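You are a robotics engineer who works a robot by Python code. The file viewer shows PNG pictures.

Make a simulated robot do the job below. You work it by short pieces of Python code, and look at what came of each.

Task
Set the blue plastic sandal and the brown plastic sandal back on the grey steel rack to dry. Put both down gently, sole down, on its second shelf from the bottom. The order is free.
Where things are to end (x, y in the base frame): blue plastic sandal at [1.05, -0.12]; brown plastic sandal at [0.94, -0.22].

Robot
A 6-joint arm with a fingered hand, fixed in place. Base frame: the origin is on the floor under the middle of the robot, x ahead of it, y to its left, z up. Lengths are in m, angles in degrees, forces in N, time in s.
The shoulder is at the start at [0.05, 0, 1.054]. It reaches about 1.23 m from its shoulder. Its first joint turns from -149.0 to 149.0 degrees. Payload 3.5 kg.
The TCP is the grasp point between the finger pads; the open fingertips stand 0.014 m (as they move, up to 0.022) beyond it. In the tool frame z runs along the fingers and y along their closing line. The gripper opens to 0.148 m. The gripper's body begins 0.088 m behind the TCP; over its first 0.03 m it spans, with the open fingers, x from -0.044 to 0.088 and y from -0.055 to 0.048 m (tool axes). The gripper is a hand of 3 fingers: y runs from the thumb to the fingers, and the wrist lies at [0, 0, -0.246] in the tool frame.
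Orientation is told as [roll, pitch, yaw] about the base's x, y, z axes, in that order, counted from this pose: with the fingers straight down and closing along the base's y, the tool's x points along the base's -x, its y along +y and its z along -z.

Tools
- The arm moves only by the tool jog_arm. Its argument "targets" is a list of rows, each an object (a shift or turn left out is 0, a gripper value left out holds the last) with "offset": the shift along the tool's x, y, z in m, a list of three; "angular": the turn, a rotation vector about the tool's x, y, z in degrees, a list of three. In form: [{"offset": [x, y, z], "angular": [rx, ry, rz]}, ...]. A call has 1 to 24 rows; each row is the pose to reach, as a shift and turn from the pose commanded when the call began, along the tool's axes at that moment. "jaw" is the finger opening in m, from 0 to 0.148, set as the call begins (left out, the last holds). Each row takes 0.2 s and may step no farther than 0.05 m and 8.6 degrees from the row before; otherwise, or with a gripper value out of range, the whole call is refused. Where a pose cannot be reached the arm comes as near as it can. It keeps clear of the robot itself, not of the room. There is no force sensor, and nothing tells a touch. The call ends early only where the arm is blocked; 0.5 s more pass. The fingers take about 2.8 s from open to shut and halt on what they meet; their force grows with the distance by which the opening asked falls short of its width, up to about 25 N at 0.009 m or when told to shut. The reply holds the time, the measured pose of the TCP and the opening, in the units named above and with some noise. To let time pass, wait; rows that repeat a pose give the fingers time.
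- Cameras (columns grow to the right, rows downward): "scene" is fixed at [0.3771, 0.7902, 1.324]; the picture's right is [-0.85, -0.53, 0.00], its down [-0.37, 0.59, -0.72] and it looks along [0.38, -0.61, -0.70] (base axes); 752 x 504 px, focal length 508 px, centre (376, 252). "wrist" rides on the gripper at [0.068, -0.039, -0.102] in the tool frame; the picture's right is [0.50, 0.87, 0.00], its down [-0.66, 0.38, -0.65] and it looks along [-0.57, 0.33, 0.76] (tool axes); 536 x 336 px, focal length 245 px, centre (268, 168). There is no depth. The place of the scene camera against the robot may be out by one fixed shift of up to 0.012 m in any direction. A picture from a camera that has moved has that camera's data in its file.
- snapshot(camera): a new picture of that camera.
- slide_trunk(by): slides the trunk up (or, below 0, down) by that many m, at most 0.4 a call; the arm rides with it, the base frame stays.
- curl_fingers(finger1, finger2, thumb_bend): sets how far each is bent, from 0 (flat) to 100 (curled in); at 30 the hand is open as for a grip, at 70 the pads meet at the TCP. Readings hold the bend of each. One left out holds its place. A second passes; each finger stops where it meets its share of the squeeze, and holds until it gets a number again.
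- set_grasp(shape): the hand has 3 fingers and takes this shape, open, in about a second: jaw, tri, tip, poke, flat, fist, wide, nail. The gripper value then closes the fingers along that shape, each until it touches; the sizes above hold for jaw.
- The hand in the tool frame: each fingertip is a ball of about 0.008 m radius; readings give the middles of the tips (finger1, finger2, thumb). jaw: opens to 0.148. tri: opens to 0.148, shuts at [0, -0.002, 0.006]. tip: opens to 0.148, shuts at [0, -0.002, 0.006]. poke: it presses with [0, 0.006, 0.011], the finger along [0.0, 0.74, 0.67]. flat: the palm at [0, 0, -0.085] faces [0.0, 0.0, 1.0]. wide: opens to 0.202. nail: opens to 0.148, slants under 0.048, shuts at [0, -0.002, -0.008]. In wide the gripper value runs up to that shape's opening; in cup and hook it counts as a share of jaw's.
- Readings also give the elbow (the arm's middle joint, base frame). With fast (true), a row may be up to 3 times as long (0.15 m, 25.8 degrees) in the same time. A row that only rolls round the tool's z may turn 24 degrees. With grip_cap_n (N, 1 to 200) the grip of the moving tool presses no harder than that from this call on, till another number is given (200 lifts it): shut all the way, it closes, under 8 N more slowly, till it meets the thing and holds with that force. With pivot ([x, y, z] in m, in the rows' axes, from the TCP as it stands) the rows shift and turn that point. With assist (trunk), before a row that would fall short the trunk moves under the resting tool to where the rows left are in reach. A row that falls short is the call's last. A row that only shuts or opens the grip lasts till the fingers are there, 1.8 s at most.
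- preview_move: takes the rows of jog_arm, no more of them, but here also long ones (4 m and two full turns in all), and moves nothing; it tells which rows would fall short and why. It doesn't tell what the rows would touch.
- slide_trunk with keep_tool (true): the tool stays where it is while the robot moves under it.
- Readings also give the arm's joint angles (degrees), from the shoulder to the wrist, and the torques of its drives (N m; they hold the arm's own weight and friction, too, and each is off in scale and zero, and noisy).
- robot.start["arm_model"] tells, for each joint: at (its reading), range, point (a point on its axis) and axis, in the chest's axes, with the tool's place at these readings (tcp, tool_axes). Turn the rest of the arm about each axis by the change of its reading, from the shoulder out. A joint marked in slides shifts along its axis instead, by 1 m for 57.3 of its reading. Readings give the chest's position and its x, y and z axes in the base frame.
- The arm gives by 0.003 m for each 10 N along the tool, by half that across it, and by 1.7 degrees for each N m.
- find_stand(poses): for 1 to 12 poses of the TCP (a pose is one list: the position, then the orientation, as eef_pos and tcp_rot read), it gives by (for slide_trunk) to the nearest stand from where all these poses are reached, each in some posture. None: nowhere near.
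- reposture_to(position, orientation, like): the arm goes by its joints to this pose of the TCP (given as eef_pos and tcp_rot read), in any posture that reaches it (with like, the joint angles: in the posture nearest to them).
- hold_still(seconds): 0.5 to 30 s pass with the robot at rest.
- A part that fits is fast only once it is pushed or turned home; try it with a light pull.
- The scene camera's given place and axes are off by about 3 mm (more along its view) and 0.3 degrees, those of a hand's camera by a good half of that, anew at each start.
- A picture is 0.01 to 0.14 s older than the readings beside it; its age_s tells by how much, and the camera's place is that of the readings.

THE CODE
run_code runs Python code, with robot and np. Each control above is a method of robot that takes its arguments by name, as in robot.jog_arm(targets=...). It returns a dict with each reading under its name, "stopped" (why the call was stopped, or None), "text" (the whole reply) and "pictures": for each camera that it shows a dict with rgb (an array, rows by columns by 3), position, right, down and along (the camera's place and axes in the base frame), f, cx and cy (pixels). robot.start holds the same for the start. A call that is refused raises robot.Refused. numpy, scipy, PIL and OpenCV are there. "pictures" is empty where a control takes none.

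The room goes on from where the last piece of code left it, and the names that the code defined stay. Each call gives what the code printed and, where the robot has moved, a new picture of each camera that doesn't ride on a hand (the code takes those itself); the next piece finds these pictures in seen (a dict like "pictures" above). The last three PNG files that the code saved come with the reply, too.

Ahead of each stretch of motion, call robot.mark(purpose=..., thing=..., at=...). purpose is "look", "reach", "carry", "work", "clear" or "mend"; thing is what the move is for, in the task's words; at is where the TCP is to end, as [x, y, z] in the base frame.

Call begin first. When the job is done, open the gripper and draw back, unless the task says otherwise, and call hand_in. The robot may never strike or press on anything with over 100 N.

Request:
begin()

```text
The code runs in /workdir/runs/start0.
t: 0.0
eef_pos: [0.6151, 0.125, 0.808]
tcp_rot: [-0.1, 0.0, 0.0]
gripper_width: 0.1477
shape: jaw
bend: [30.0, 30.0, 30.0]
fingertips: [[0.071, 0.0409, 0.0057], [-0.0716, 0.0407, 0.0063], [-0.0008, -0.0818, 0.0062]]
joint angles: [-12.5, 0.0, 4.7, 3.3, 0.0, -90.0, -77.5]
joint torques: [-0.01, 0.02, 0.07, 0.05, -0.03, -0.03, 0.01]
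elbow: [0.5183, 0.1082, 1.0541]
trunk travel left (down, up): [-0.569, 0.401]
chest position: [-0.0005, 0.0003, 1.0545]
chest axes: [[1.0, 0.0, 0.0], [0.0, 1.0, -0.0001], [0.0, 0.0001, 1.0]]
at 0 s; pictures: scene
```

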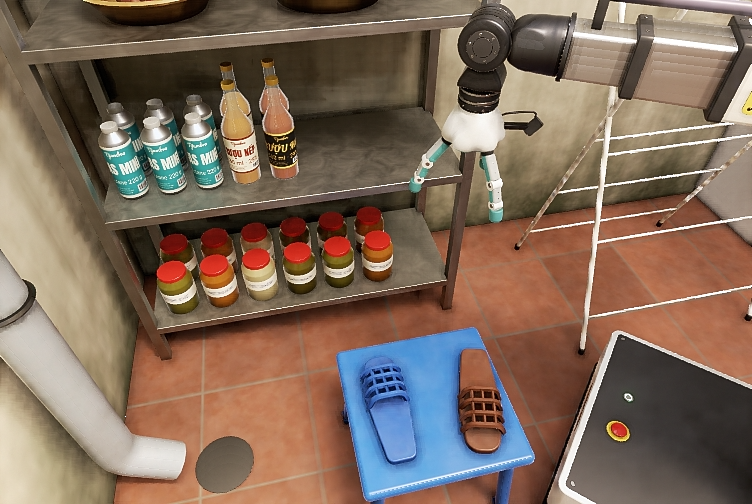

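```python
from PIL import Image
import json
s=robot.start
for k,v in s.items():
    if k!='pictures': print(k, v)
for k,p in s['pictures'].items():
    print(k,{a:b for a,b in p.items() if a!='rgb'})
sc=robot.snapshot(camera='scene')
w=robot.snapshot(camera='wrist')
print(w['text'])
print(w['pictures'].keys())
W0=w['pictures']['wrist']; S0=sc['pictures']['scene']
print({a:b for a,b in W0.items() if a!='rgb'})
Image.fromarray(W0['rgb']).resize((1072,672),Image.LANCZOS).save('w0.png')
Image.fromarray(S0['rgb']).resize((1504,1008),Image.LANCZOS).save('s0.png')
Image.fromarray(S0['rgb']).crop((320,310,560,504)).resize((1200,970),Image.LANCZOS).save('s0c.png')
```

```text
stopped None
text t: 0.0
eef_pos: [0.6151, 0.125, 0.808]
tcp_rot: [-0.1, 0.0, 0.0]
gripper_width: 0.1477
shape: jaw
bend: [30.0, 30.0, 30.0]
fingertips: [[0.071, 0.0409, 0.0057], [-0.0716, 0.0407, 0.0063], [-0.0008, -0.0818, 0.0062]]
joint angles: [-12.5, 0.0, 4.7, 3.3, 0.0, -90.0, -77.5]
joint torques: [-0.01, 0.02, 0.07, 0.05, -0.03, -0.03, 0.01]
elbow: [0.5183, 0.1082, 1.0541]
trunk travel left (down, up): [-0.569, 0.401]
chest position: [-0.0005, 0.0003, 1.0545]
chest axes: [[1.0, 0.0, 0.0], [0.0, 1.0, -0.0001], [0.0, 0.0001, 1.0]]
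t 0.0
eef_pos [0.6151, 0.125, 0.808]
tcp_rot [-0.1, 0.0, 0.0]
gripper_width 0.1477
shape jaw
bend [30.0, 30.0, 30.0]
fingertips [[0.071, 0.0409, 0.0057], [-0.0716, 0.0407, 0.0063], [-0.0008, -0.0818, 0.0062]]
joint angles [-12.5, 0.0, 4.7, 3.3, 0.0, -90.0, -77.5]
joint torques [-0.01, 0.02, 0.07, 0.05, -0.03, -0.03, 0.01]
elbow [0.5183, 0.1082, 1.0541]
trunk travel left (down, up) [-0.569, 0.401]
chest position [-0.0005, 0.0003, 1.0545]
chest axes [[1.0, 0.0, 0.0], [0.0, 1.0, -0.0001], [0.0, 0.0001, 1.0]]
arm_model {'at': [-12.51, 0.0, 4.73, 3.25, -0.01, -90.0, -77.49], 'range': [[-147.0, 147.0], [0.0, 0.0], [0.0, 16.0], [0.0, 16.0], [-164.0, 164.0], [-115.0, 115.0], [-172.0, 172.0]], 'point': [[0.05, -0.0001, -0.1099], [0.05, -0.0001, 0.0001], [0.4429, 0.0871, 0.0001], [0.5179, 0.1037, 0.0001], [0.5179, 0.1037, 0.0001], [0.6155, 0.1254, 0.0001], [0.6155, 0.1254, -0.0649]], 'axis': [[0.0, 0.0001, -1.0], [0.0, 0.0, 0.0], [0.9763, 0.2166, 0.0], [0.9763, 0.2166, 0.0], [0.9763, 0.2166, 0.0], [0.2166, -0.9763, 0.0], [0.0, 0.0, -1.0]], 'slides': [False, False, True, True, False, False, False], 'tcp': [0.6155, 0.1254, -0.2456], 'tool_axes': [[-1.0, 0.0, 0.0], [0.0, 1.0, 0.0], [0.0, 0.0, -1.0]]}
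scene {'position': array([0.3771, 0.7902, 1.324 ]), 'right': array([-0.8475, -0.5308,  0.    ]), 'down': array([-0.3698,  0.5905, -0.7173]), 'along': array([ 0.3807, -0.6079, -0.6968]), 'f': 508.1, 'cx': 376.0, 'cy': 252.0, 'age_s': 0.102}
wrist {'position': array([0.5491, 0.086 , 0.9114]), 'right': array([-0.5002,  0.8659,  0.001 ]), 'down': array([0.6559, 0.3781, 0.6532]), 'along': array([ 0.5653,  0.3273, -0.7571]), 'f': 245.4, 'cx': 268.0, 'cy': 168.0, 'age_s': 0.111}
taken
dict_keys(['wrist'])
{'position': array([0.5491, 0.086 , 0.9114]), 'right': array([-0.5002,  0.8659,  0.001 ]), 'down': array([0.6559, 0.3781, 0.6532]), 'along': array([ 0.5653,  0.3273, -0.7571]), 'f': 245.4, 'cx': 268.0, 'cy': 168.0, 'age_s': 0.111}
at 0 s; pictures: w0.png, s0.png, s0c.png
```

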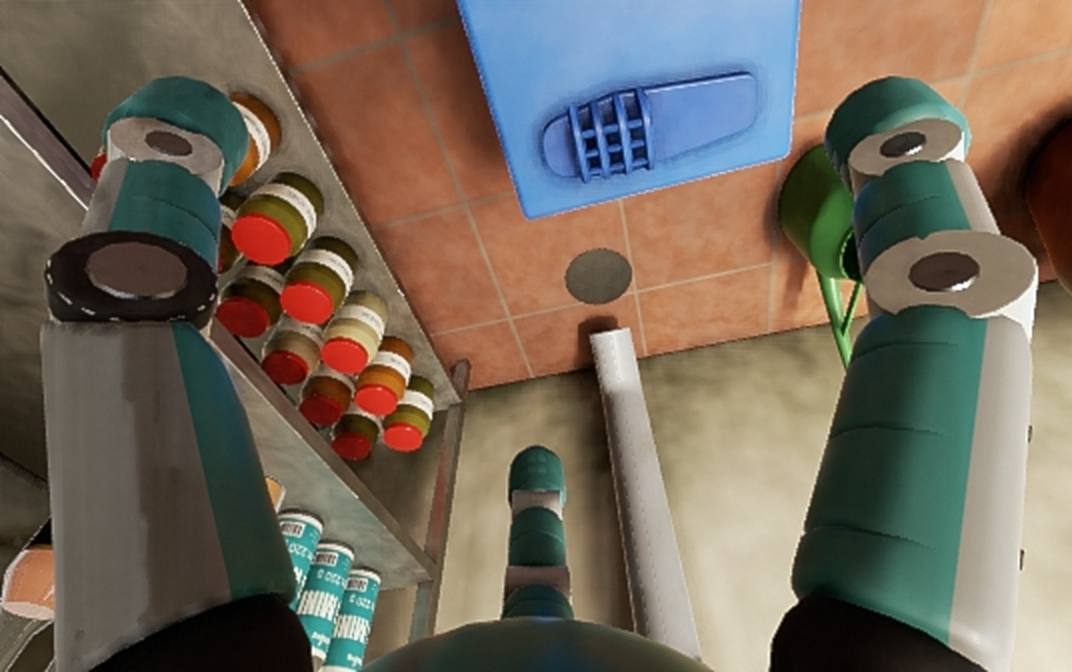

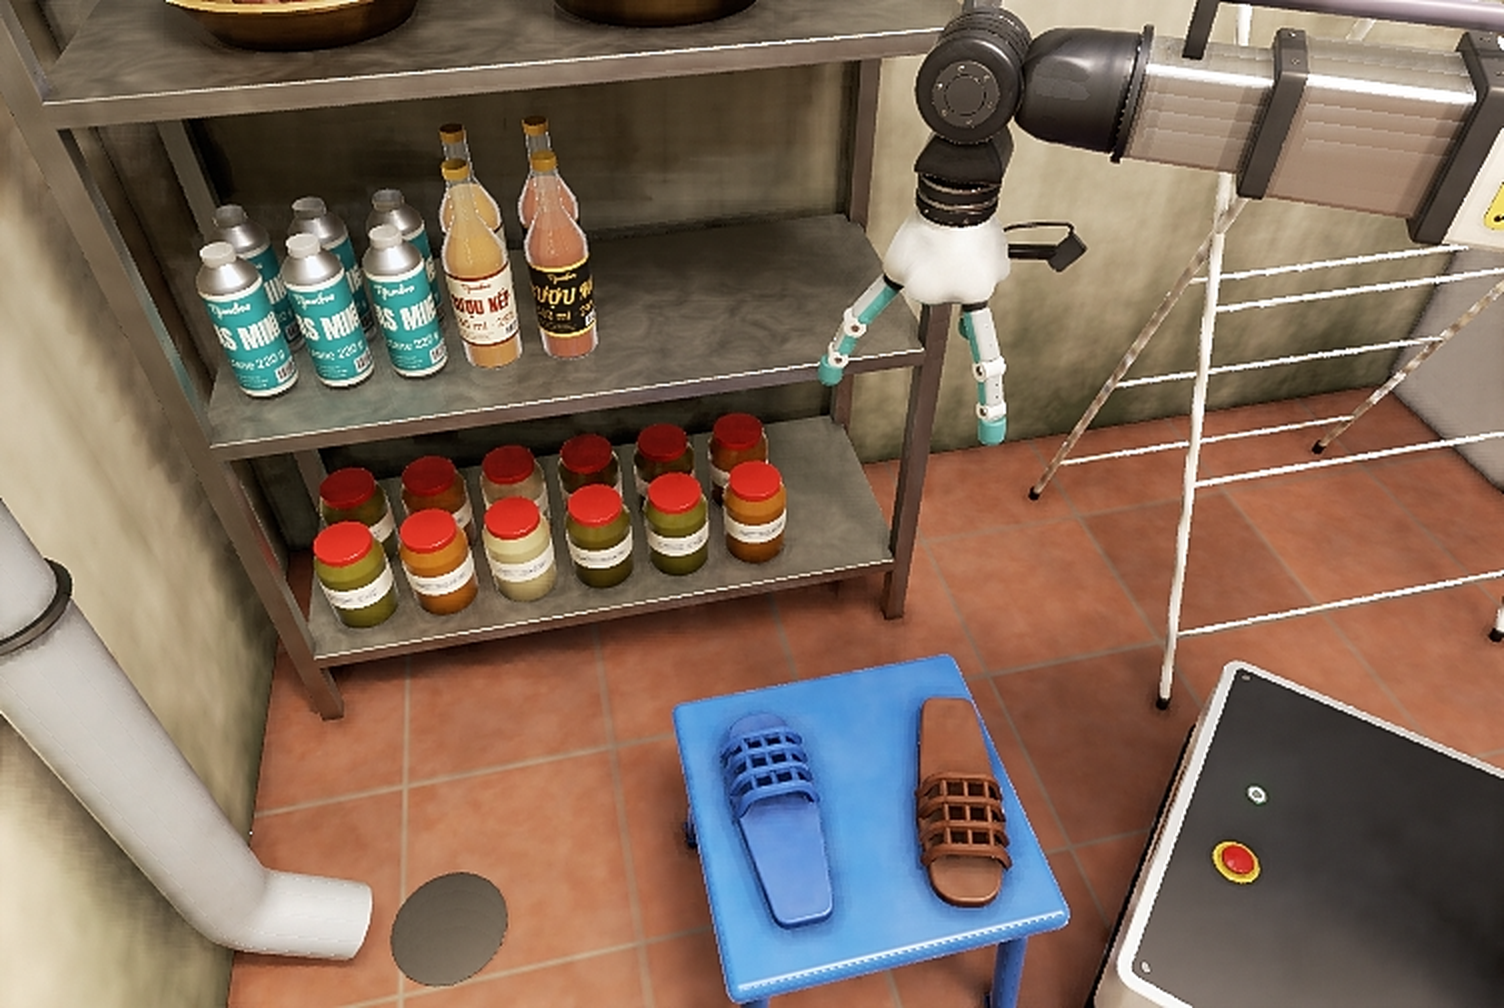

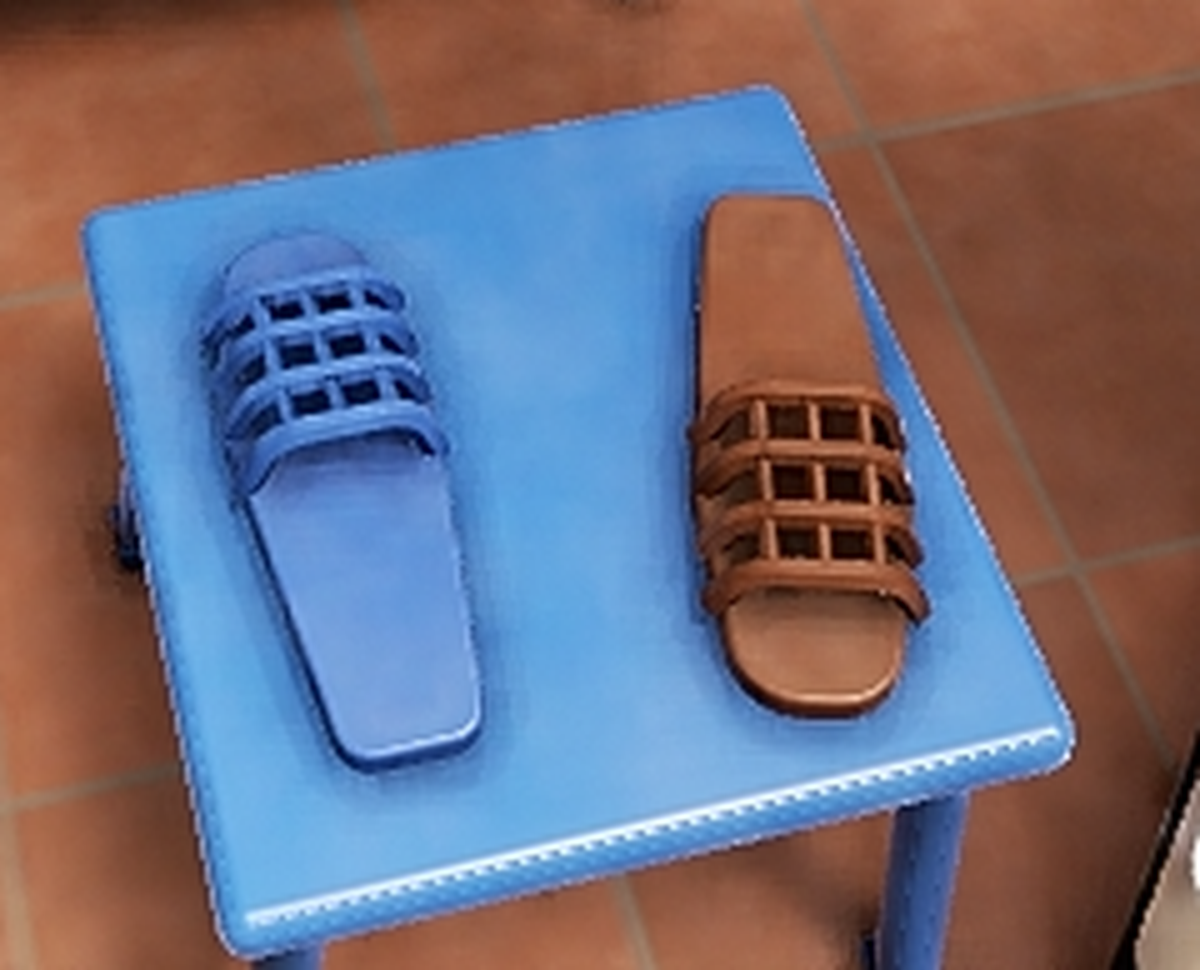

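```python
from PIL import ImageDraw
def ray(c,u,v):
    d=np.array(c['along'])+np.array(c['right'])*(u-c['cx'])/c['f']+np.array(c['down'])*(v-c['cy'])/c['f']
    return np.array(c['position']),d/np.linalg.norm(d)
def onz(c,u,v,z):
    o,d=ray(c,u,v); return o+d*(z-o[2])/d[2]
def proj(c,p):
    q=np.array(p)-np.array(c['position']); z=q@c['along']
    return np.array([c['cx']+c['f']*(q@c['right'])/z, c['cy']+c['f']*(q@c['down'])/z])
def tri(*obs):
    A=np.zeros((3,3));b=np.zeros(3)
    for c,u,v in obs:
        o,d=ray(c,u,v);M=np.eye(3)-np.outer(d,d);A+=M;b+=M@o
    p=np.linalg.solve(A,b)
    return p,[np.round(proj(c,p)-[u,v],1) for c,u,v in obs]
def crop(c,box,k,name,grid=10,pts=None,gain=1.0):
    a=c['rgb']
    if gain!=1.0: a=(255*(a/255.0)**(1/gain)).astype(np.uint8)
    im=Image.fromarray(a).crop(box).resize(((box[2]-box[0])*k,(box[3]-box[1])*k),Image.BICUBIC)
    d=ImageDraw.Draw(im)
    if grid:
        for x in range((box[0]//grid+1)*grid,box[2],grid):
            X=(x-box[0])*k; d.line([(X,0),(X,8)],fill=(255,255,0)); d.text((X+2,8),str(x),fill=(255,255,0))
        for y in range((box[1]//grid+1)*grid,box[3],grid):
            Y=(y-box[1])*k; d.line([(0,Y),(8,Y)],fill=(255,255,0)); d.text((10,Y-4),str(y),fill=(255,255,0))
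    if pts is not None:
        for p in pts:
            u,v=proj(c,p); X=(u-box[0])*k;Y=(v-box[1])*k
            d.ellipse([X-2,Y-2,X+2,Y+2],fill=(255,0,255))
    im.save(name)
np.set_printoptions(precision=4,suppress=True)
crop(W0,(220,0,420,125),6,'a.png')
crop(W0,(90,130,290,336),5,'b.png',gain=1.4)
crop(S0,(0,0,500,380),3,'c.png',grid=20,gain=1.4)
print(tri((S0,336.5,353),(W0,263,109)))
print(tri((S0,365,501),(W0,395.5,79)))
print('drain',tri((S0,224.5,464),(W0,299.5,138)))
```

```text
(array([0.8362, 0.2356, 0.287 ]), [array([0.5, 0.5]), array([-0.3,  0.5])])
(array([0.5918, 0.4871, 0.289 ]), [array([0.2, 0.1]), array([-0.1,  0.1])])
drain (array([ 1.0156,  0.5183, -0.01  ]), [array([0.8, 0.7]), array([-0.3,  0.5])])
at 0 s; pictures: a.png, b.png, c.png
```

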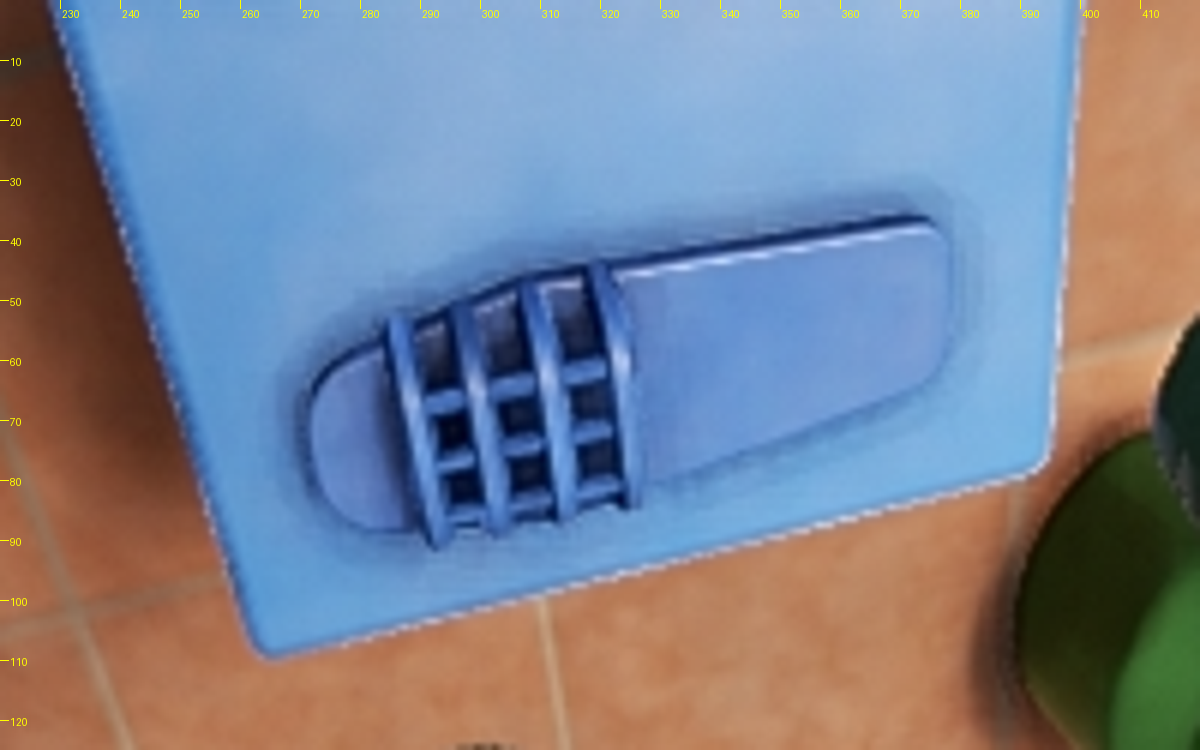

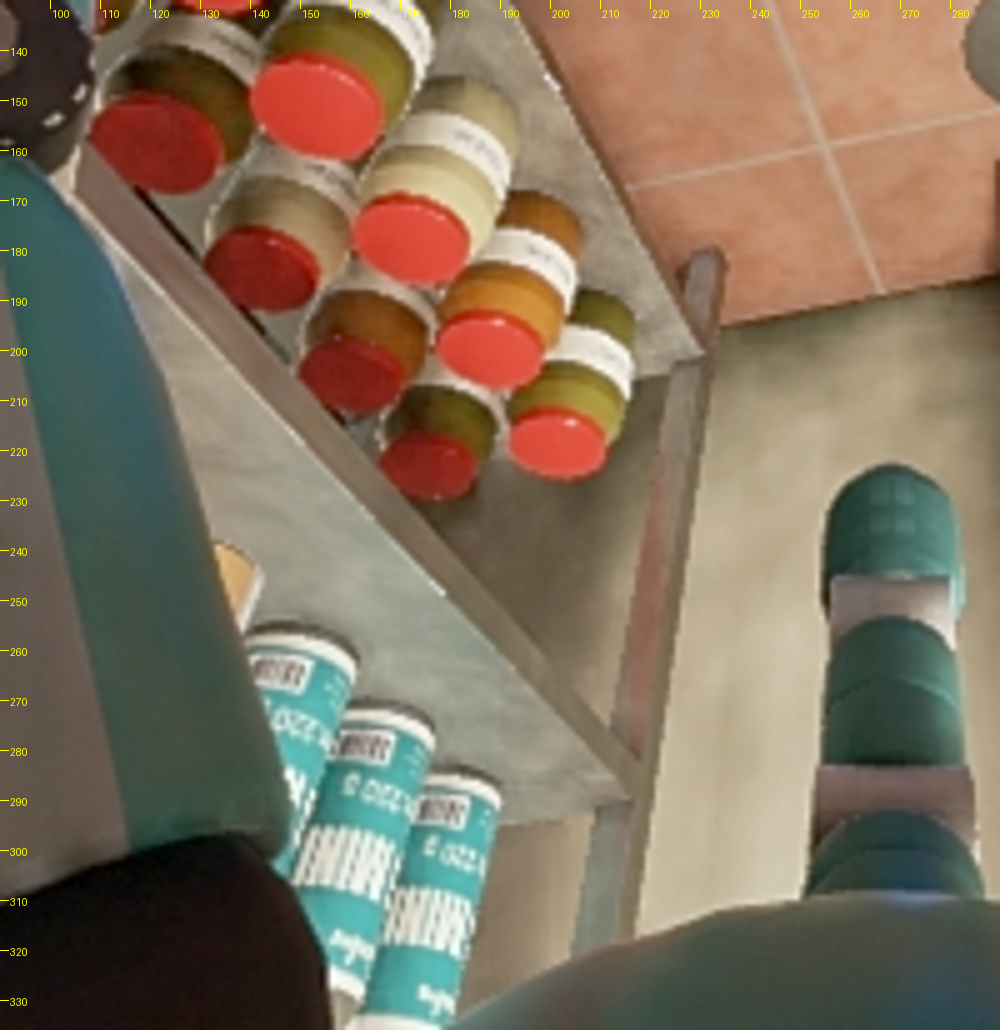

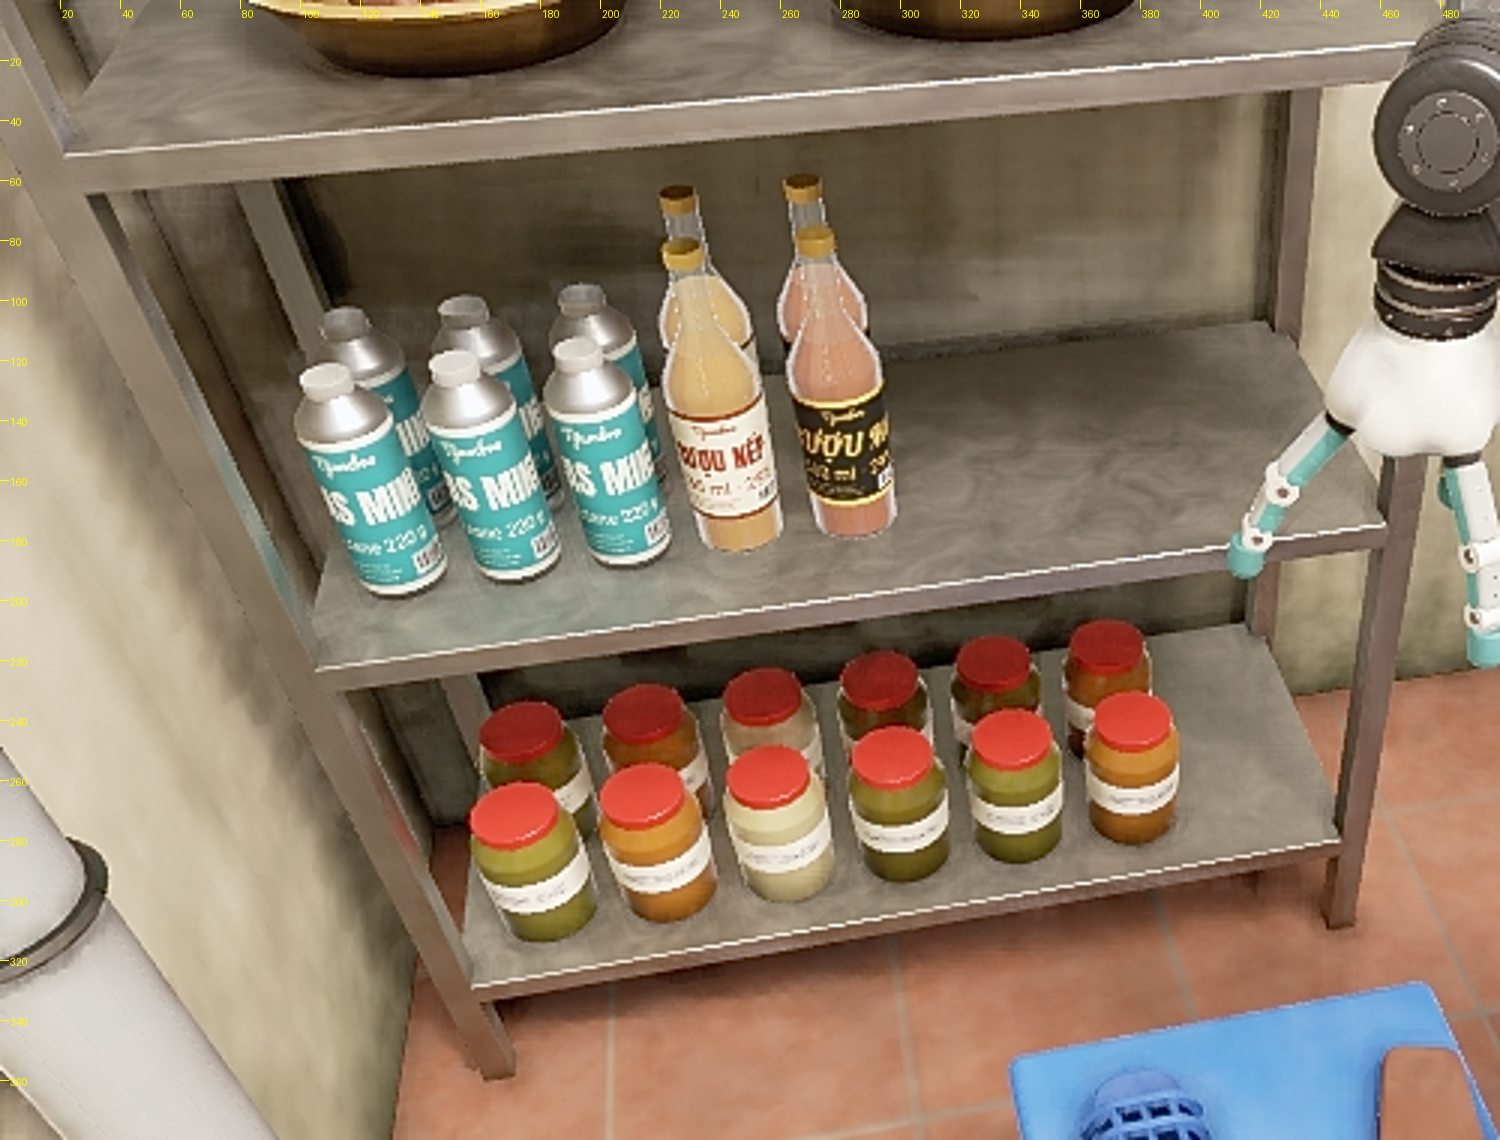

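```python
p2,e=tri((S0,105.3,223.3),(W0,215.5,289));print(p2,e)
p1,e=tri((S0,157.5,329),(W0,230.5,201));print(p1,e)
for n,a,b in [('lid1',(171.5,270.5),(201.3,219.3)),('lid2',(214,264.5),(187.8,200.5)),('lid3',(256,258),(172.3,178.3)),('lid4',(297,252),(153,152))]:
    print(n,tri((S0,*a),(W0,*b)))
print('foot',onz(S0,161,359.5,0),onz(S0,171.5,358.5,0),onz(S0,442,309,0),onz(S0,451,308,0))
for z in (p1[2],0.12,0.13):
    print(z,onz(S0,157.5,329,z),onz(S0,446,280,z),onz(S0,417,208,z))
for z in (p2[2],0.54,0.55,.56,.57):
    print(z,onz(S0,105.3,223.3,z),onz(S0,461,174,z),onz(S0,421,107,z),onz(S0,297,116,z))
for z in (0.96,0.98,1.0,1.02):
    print(z,onz(S0,21.5,51.5,z),onz(S0,470,14.5,z))
crop(S0,(345,345,430,475),9,'a.png')
crop(S0,(440,335,525,465),9,'b.png')
```

```text
[1.3917 0.3639 0.5432] [array([0. , 0.1]), array([-0.1,  0. ])]
[1.3831 0.3666 0.1473] [array([0.1, 0.2]), array([-0.1,  0.1])]
lid1 (array([1.3898, 0.2572, 0.2896]), [array([0.1, 0.2]), array([-0.1,  0.1])])
lid2 (array([1.3096, 0.174 , 0.2859]), [array([0. , 0.1]), array([-0.,  0.])])
lid3 (array([1.225 , 0.0906, 0.2858]), [array([0.1, 0.2]), array([-0.1,  0.1])])
lid4 (array([1.1431, 0.0051, 0.2831]), [array([-0. , -0.1]), array([ 0. , -0.1])])
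foot [1.4086 0.3871 0.    ] [1.3841 0.3675 0.    ] [ 0.7674 -0.2499  0.    ] [ 0.7437 -0.2698  0.    ]
0.14731519366547244 [1.3838 0.3663 0.1473] [ 0.7663 -0.2461  0.1473] [ 1.0155 -0.511   0.1473]
0.12 [1.4071 0.3565 0.12  ] [ 0.7754 -0.2702  0.12  ] [ 1.0303 -0.5412  0.12  ]
0.13 [1.3986 0.3601 0.13  ] [ 0.7721 -0.2614  0.13  ] [ 1.0249 -0.5302  0.13  ]
0.5432487426050226 [1.392  0.3638 0.5432] [ 0.7706 -0.2576  0.5432] [ 1.0295 -0.5162  0.5432] [ 1.3228 -0.2668  0.5432]
0.54 [1.3962 0.362  0.54  ] [ 0.7722 -0.2619  0.54  ] [ 1.0322 -0.5217  0.54  ] [ 1.3267 -0.2712  0.54  ]
0.55 [1.3832 0.3674 0.55  ] [ 0.7672 -0.2485  0.55  ] [ 1.0238 -0.5049  0.55  ] [ 1.3146 -0.2577  0.55  ]
0.56 [1.3702 0.3729 0.56  ] [ 0.7622 -0.2351  0.56  ] [ 1.0155 -0.4882  0.56  ] [ 1.3025 -0.2441  0.56  ]
0.57 [1.3572 0.3784 0.57  ] [ 0.7571 -0.2217  0.57  ] [ 1.0071 -0.4715  0.57  ] [ 1.2904 -0.2306  0.57  ]
0.96 [1.3606 0.3762 0.96  ] [ 0.7766 -0.1987  0.96  ]
0.98 [1.3066 0.399  0.98  ] [ 0.7546 -0.1443  0.98  ]
1.0 [1.2525 0.4217 1.    ] [ 0.7327 -0.09    1.    ]
1.02 [1.1985 0.4444 1.02  ] [ 0.7107 -0.0357  1.02  ]
at 0 s; pictures: a.png, b.png
```

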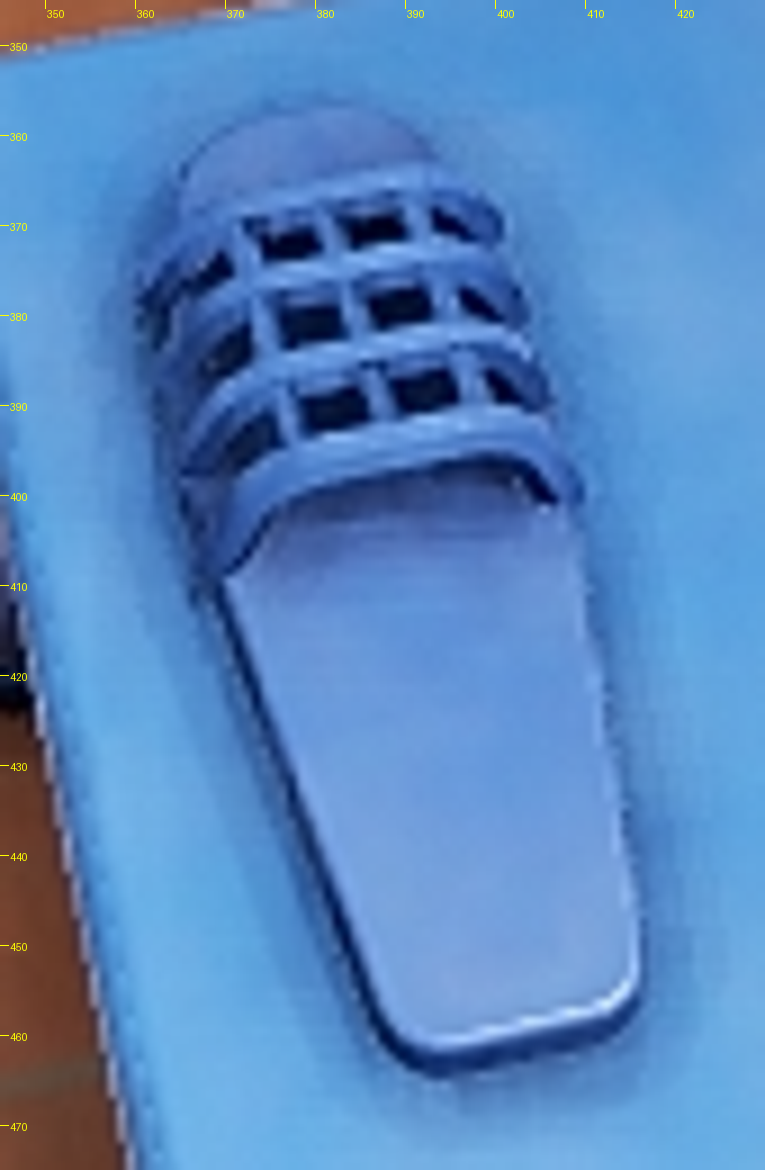

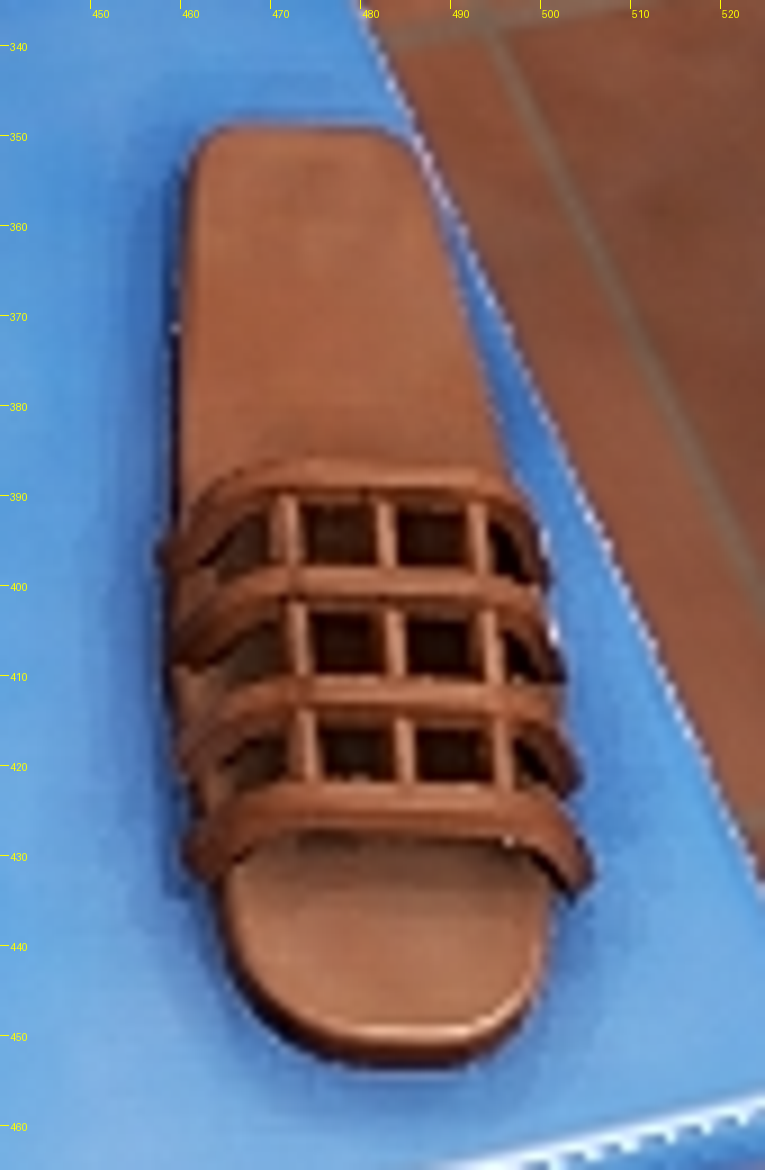

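```python
for n,a,b in [('b1',(380.3,367.3),(290.3,77)),('b2',(383,375.3),(301,75)),('b3',(385.3,384),(312,73)),('b4',(388,394.5),(323.5,71)),
 ('toe',(378,356.8),(272,74)),('heel',(403.5,458.8),(378.3,51)),('heelR',(414.5,455),(376.5,38.3)),('heelL',(389.5,459.7),(376,63)),
 ('b4R',(408.5,400),(319.5,44.5)),('b4L',(368,409),(325.5,84)),('b1R',(400,370),(286,52.5)),('b1L',(361,378.5),(293,90.5))]:
    print(n,*tri((S0,*a),(W0,*b)))
def top(c,z,ctr,half,name,res=0.0005,yaw=0,pts=None,gain=1):
    import cv2
    n=int(2*half/res); g=(np.arange(n)+.5-n/2)*res
    A,B=np.meshgrid(g,g)  # cols: -y ; rows: -x
    cy,sy=np.cos(np.radians(yaw)),np.sin(np.radians(yaw))
    X=ctr[0]+(-B)*cy-(-A)*sy; Y=ctr[1]+(-B)*sy+(-A)*cy
    Q=np.stack([X,Y,np.full_like(X,z)],-1)-c['position']
    zz=Q@c['along']; U=c['cx']+c['f']*(Q@c['right'])/zz-.5; V=c['cy']+c['f']*(Q@c['down'])/zz-.5
    a=cv2.remap(c['rgb'],U.astype('f4'),V.astype('f4'),cv2.INTER_CUBIC)
    if gain!=1: a=(255*(a/255.0)**(1/gain)).astype(np.uint8)
    im=Image.fromarray(a); d=ImageDraw.Draw(im)
    for k in np.arange(-int(half/0.05),int(half/0.05)+1):
        P=n/2+k*0.05/res
        for k2 in np.arange(-int(half/0.05),int(half/0.05)+1):
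            P2=n/2+k2*0.05/res; d.line([(P-4,P2),(P+4,P2)],fill=(255,255,0)); d.line([(P,P2-4),(P,P2+4)],fill=(255,255,0))
        d.text((P+2,2),'%.2f'%((ctr[1] if yaw==0 else 0)-k*0.05),fill=(255,255,0)); d.text((2,P+2),'%.2f'%((ctr[0] if yaw==0 else 0)-k*0.05),fill=(255,255,0))
    if pts is not None:
        for p in pts:
            dx,dy=p[0]-ctr[0],p[1]-ctr[1]; f=dx*cy+dy*sy; l=-dx*sy+dy*cy
            X0,Y0=n/2-l/res,n/2-f/res; d.ellipse([X0-3,Y0-3,X0+3,Y0+3],fill=(255,0,255))
    if name: im.save(name)
    return im
top(S0,0.31,(0.6,0.25),0.28,'a.png')
top(W0,0.31,(0.6,0.25),0.28,'b.png')
top(S0,0.55,(1.1,-0.05),0.5,'c.png',res=0.001,pts=[(1.05,-.12),(.94,-.22)],gain=1.4)
```

```text
b1 [0.7096 0.2396 0.3345] [array([0.3, 0.2]), array([-0.2,  0.3])]
b2 [0.6918 0.257  0.34  ] [array([0.3, 0.2]), array([-0.2,  0.3])]
b3 [0.6747 0.2751 0.344 ] [array([0.4, 0.3]), array([-0.2,  0.4])]
b4 [0.6569 0.2945 0.3453] [array([0.1, 0.1]), array([-0.1,  0.1])]
toe [0.7354 0.204  0.309 ] [array([1.2, 0.8]), array([-0.6,  1.3])]
heel [0.5649 0.3856 0.3147] [array([0.2, 0.1]), array([-0.1,  0.1])]
heelR [0.5494 0.3649 0.31  ] [array([0.8, 0.3]), array([-0.4,  0.8])]
heelL [0.5873 0.4016 0.3136] [array([0.5, 0.2]), array([-0.3,  0.4])]
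b4R [0.622  0.2632 0.3082] [array([0.2, 0.1]), array([-0.1,  0.2])]
b4L [0.6855 0.3308 0.3124] [array([-0.1, -0. ]), array([ 0. , -0.1])]
b1R [0.6753 0.2069 0.3082] [array([0.6, 0.3]), array([-0.3,  0.7])]
b1L [0.7422 0.2722 0.3056] [array([-0., -0.]), array([ 0. , -0.1])]
at 0 s; pictures: a.png, b.png, c.png
```

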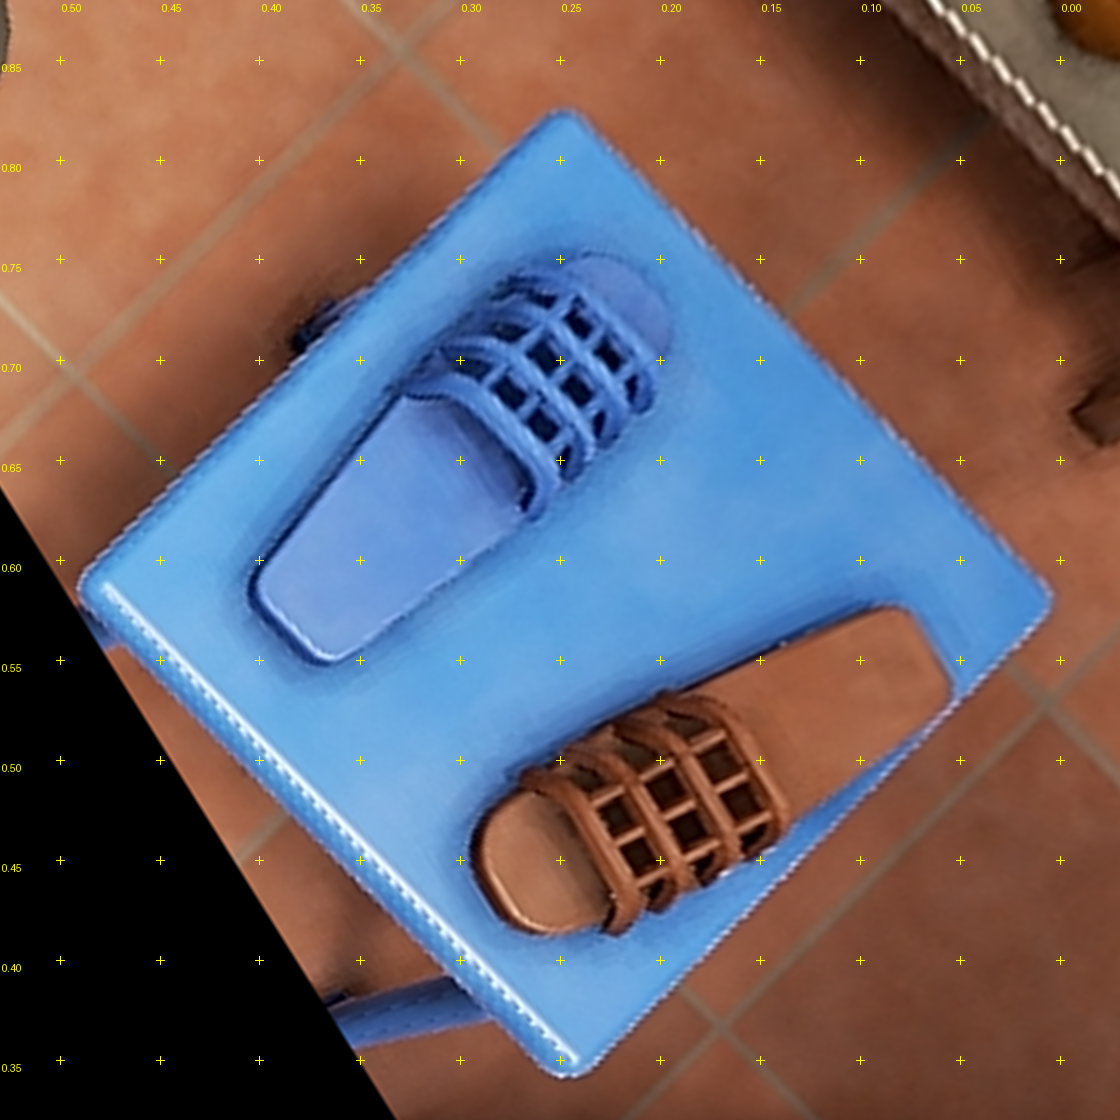

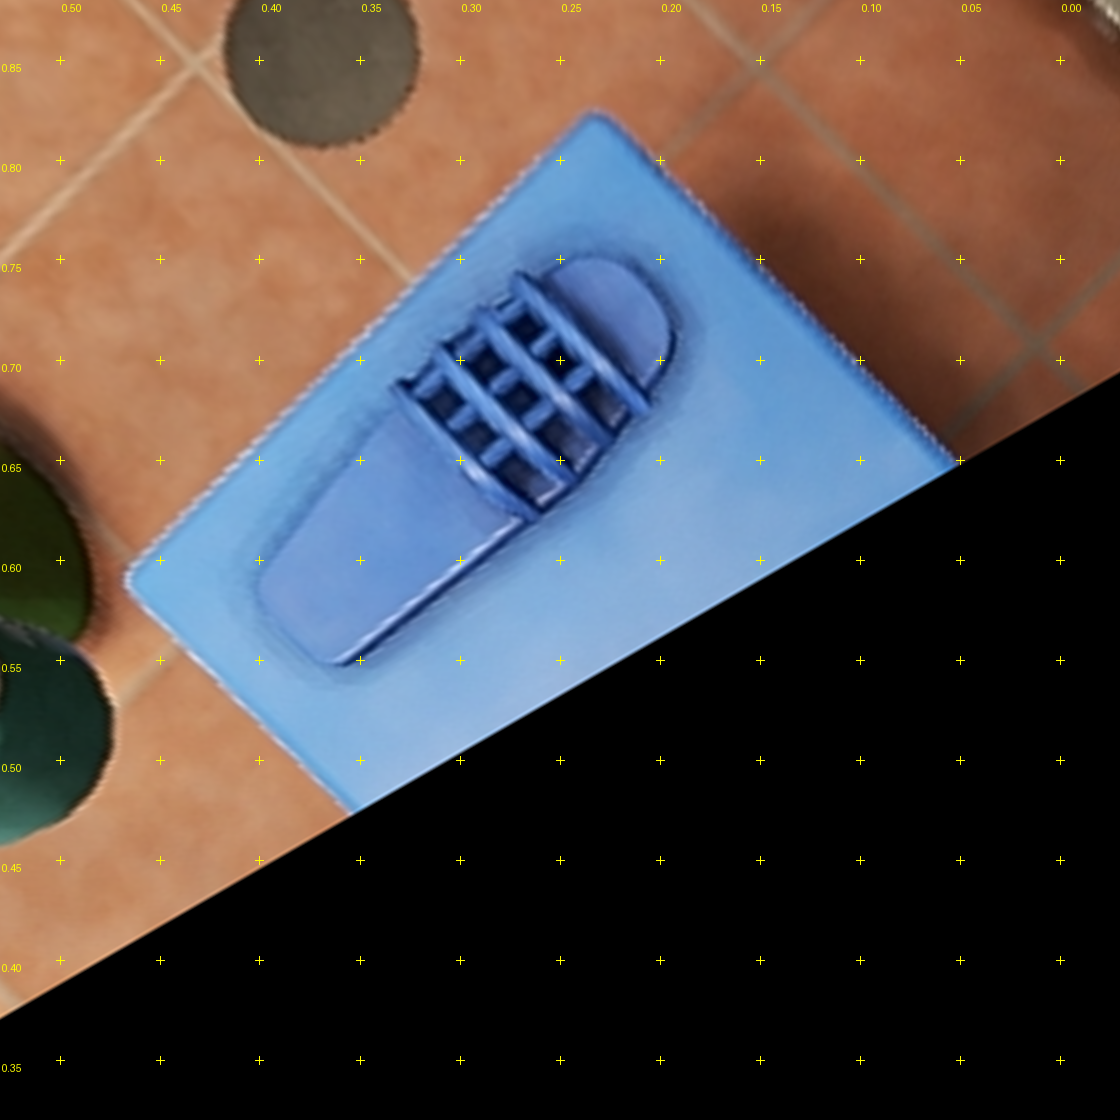

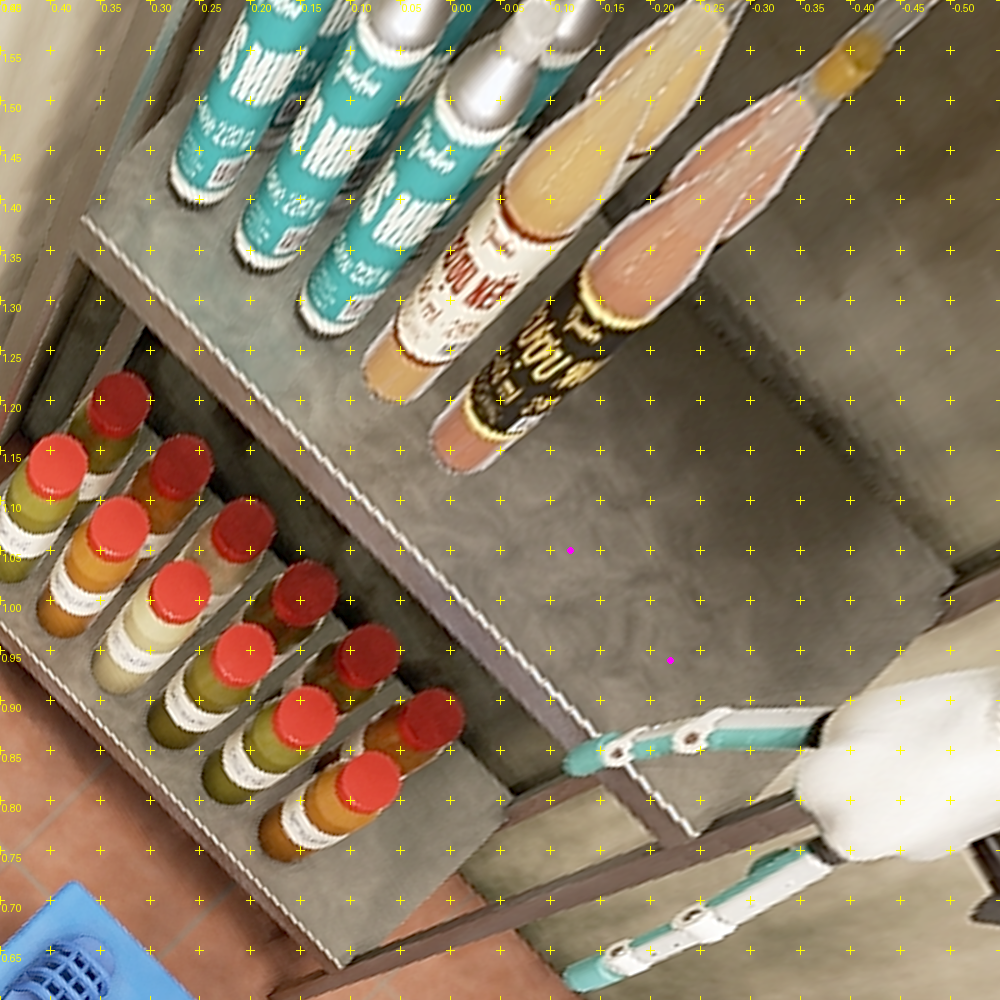

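```python
from scipy.spatial.transform import Rotation as Rot
R0=np.diag([-1.,1,-1])
def Rof(rpy): return Rot.from_euler('xyz',rpy,degrees=True).as_matrix()@R0
def row(p0,Rc,p,R):
    return {'offset':[float(x) for x in Rc.T@(np.array(p)-p0)],'angular':[float(x) for x in Rot.from_matrix(Rc.T@R).as_rotvec(degrees=True)]}
P=np.array(s['eef_pos']);Rc=Rof([0,0,0])
print(robot.preview_move(targets=[row(P,Rc,P+[0,0,-d],Rc) for d in (0.02,0.05,0.1,0.2,0.3,0.49)])['text'])
print(robot.preview_move(targets=[row(P,Rc,[0.66,0.31,0.45],Rof([0,0,-45])),row(P,Rc,[0.66,0.31,0.315],Rof([0,0,-45]))])['text'])
print(robot.find_stand(poses=[[0.66,0.31,0.315,0,0,-45]])['text'])
print(robot.find_stand(poses=[[1.05,-0.10,0.57,0,0,-45]])['text'])
print(robot.find_stand(poses=[[1.03,-0.10,0.57,0,0,-45],[0.66,0.31,0.315,0,0,-45]])['text'])
crop(S0,(390,0,752,240),4,'a.png',grid=20,gain=1.3,pts=[P+Rc@np.array(t) for t in s['fingertips']]+[[0.6155,0.1254,1.0545]])
crop(S0,(395,90,555,235),8,'b.png',grid=10,gain=1.0,pts=[P+Rc@np.array(t) for t in s['fingertips']])
```

```text
would fall short: row 1, 2, 3, 4, 5, 6 (row 1: the arm can't take that pose from this posture; short by 0.02 m and 0.0 degrees; no clear posture reaches the last pose from here; with assist the robot looks for a place from which the rows are in reach)
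fingertips at the last pose, as now bent (base frame): [[0.544, 0.166, 0.312], [0.686, 0.166, 0.312], [0.615, 0.043, 0.312]]
would fall short: row 1, 2 (row 1: the arm can't take that pose from this posture; short by 0.405 m and 45.0 degrees; no clear posture reaches the last pose from here; with assist the robot looks for a place from which the rows are in reach)
fingertips at the last pose, as now bent (base frame): [[0.639, 0.39, 0.309], [0.74, 0.289, 0.309], [0.602, 0.252, 0.309]]
by: None
by: None
by: None
at 0 s; pictures: scene, a.png, b.png
```

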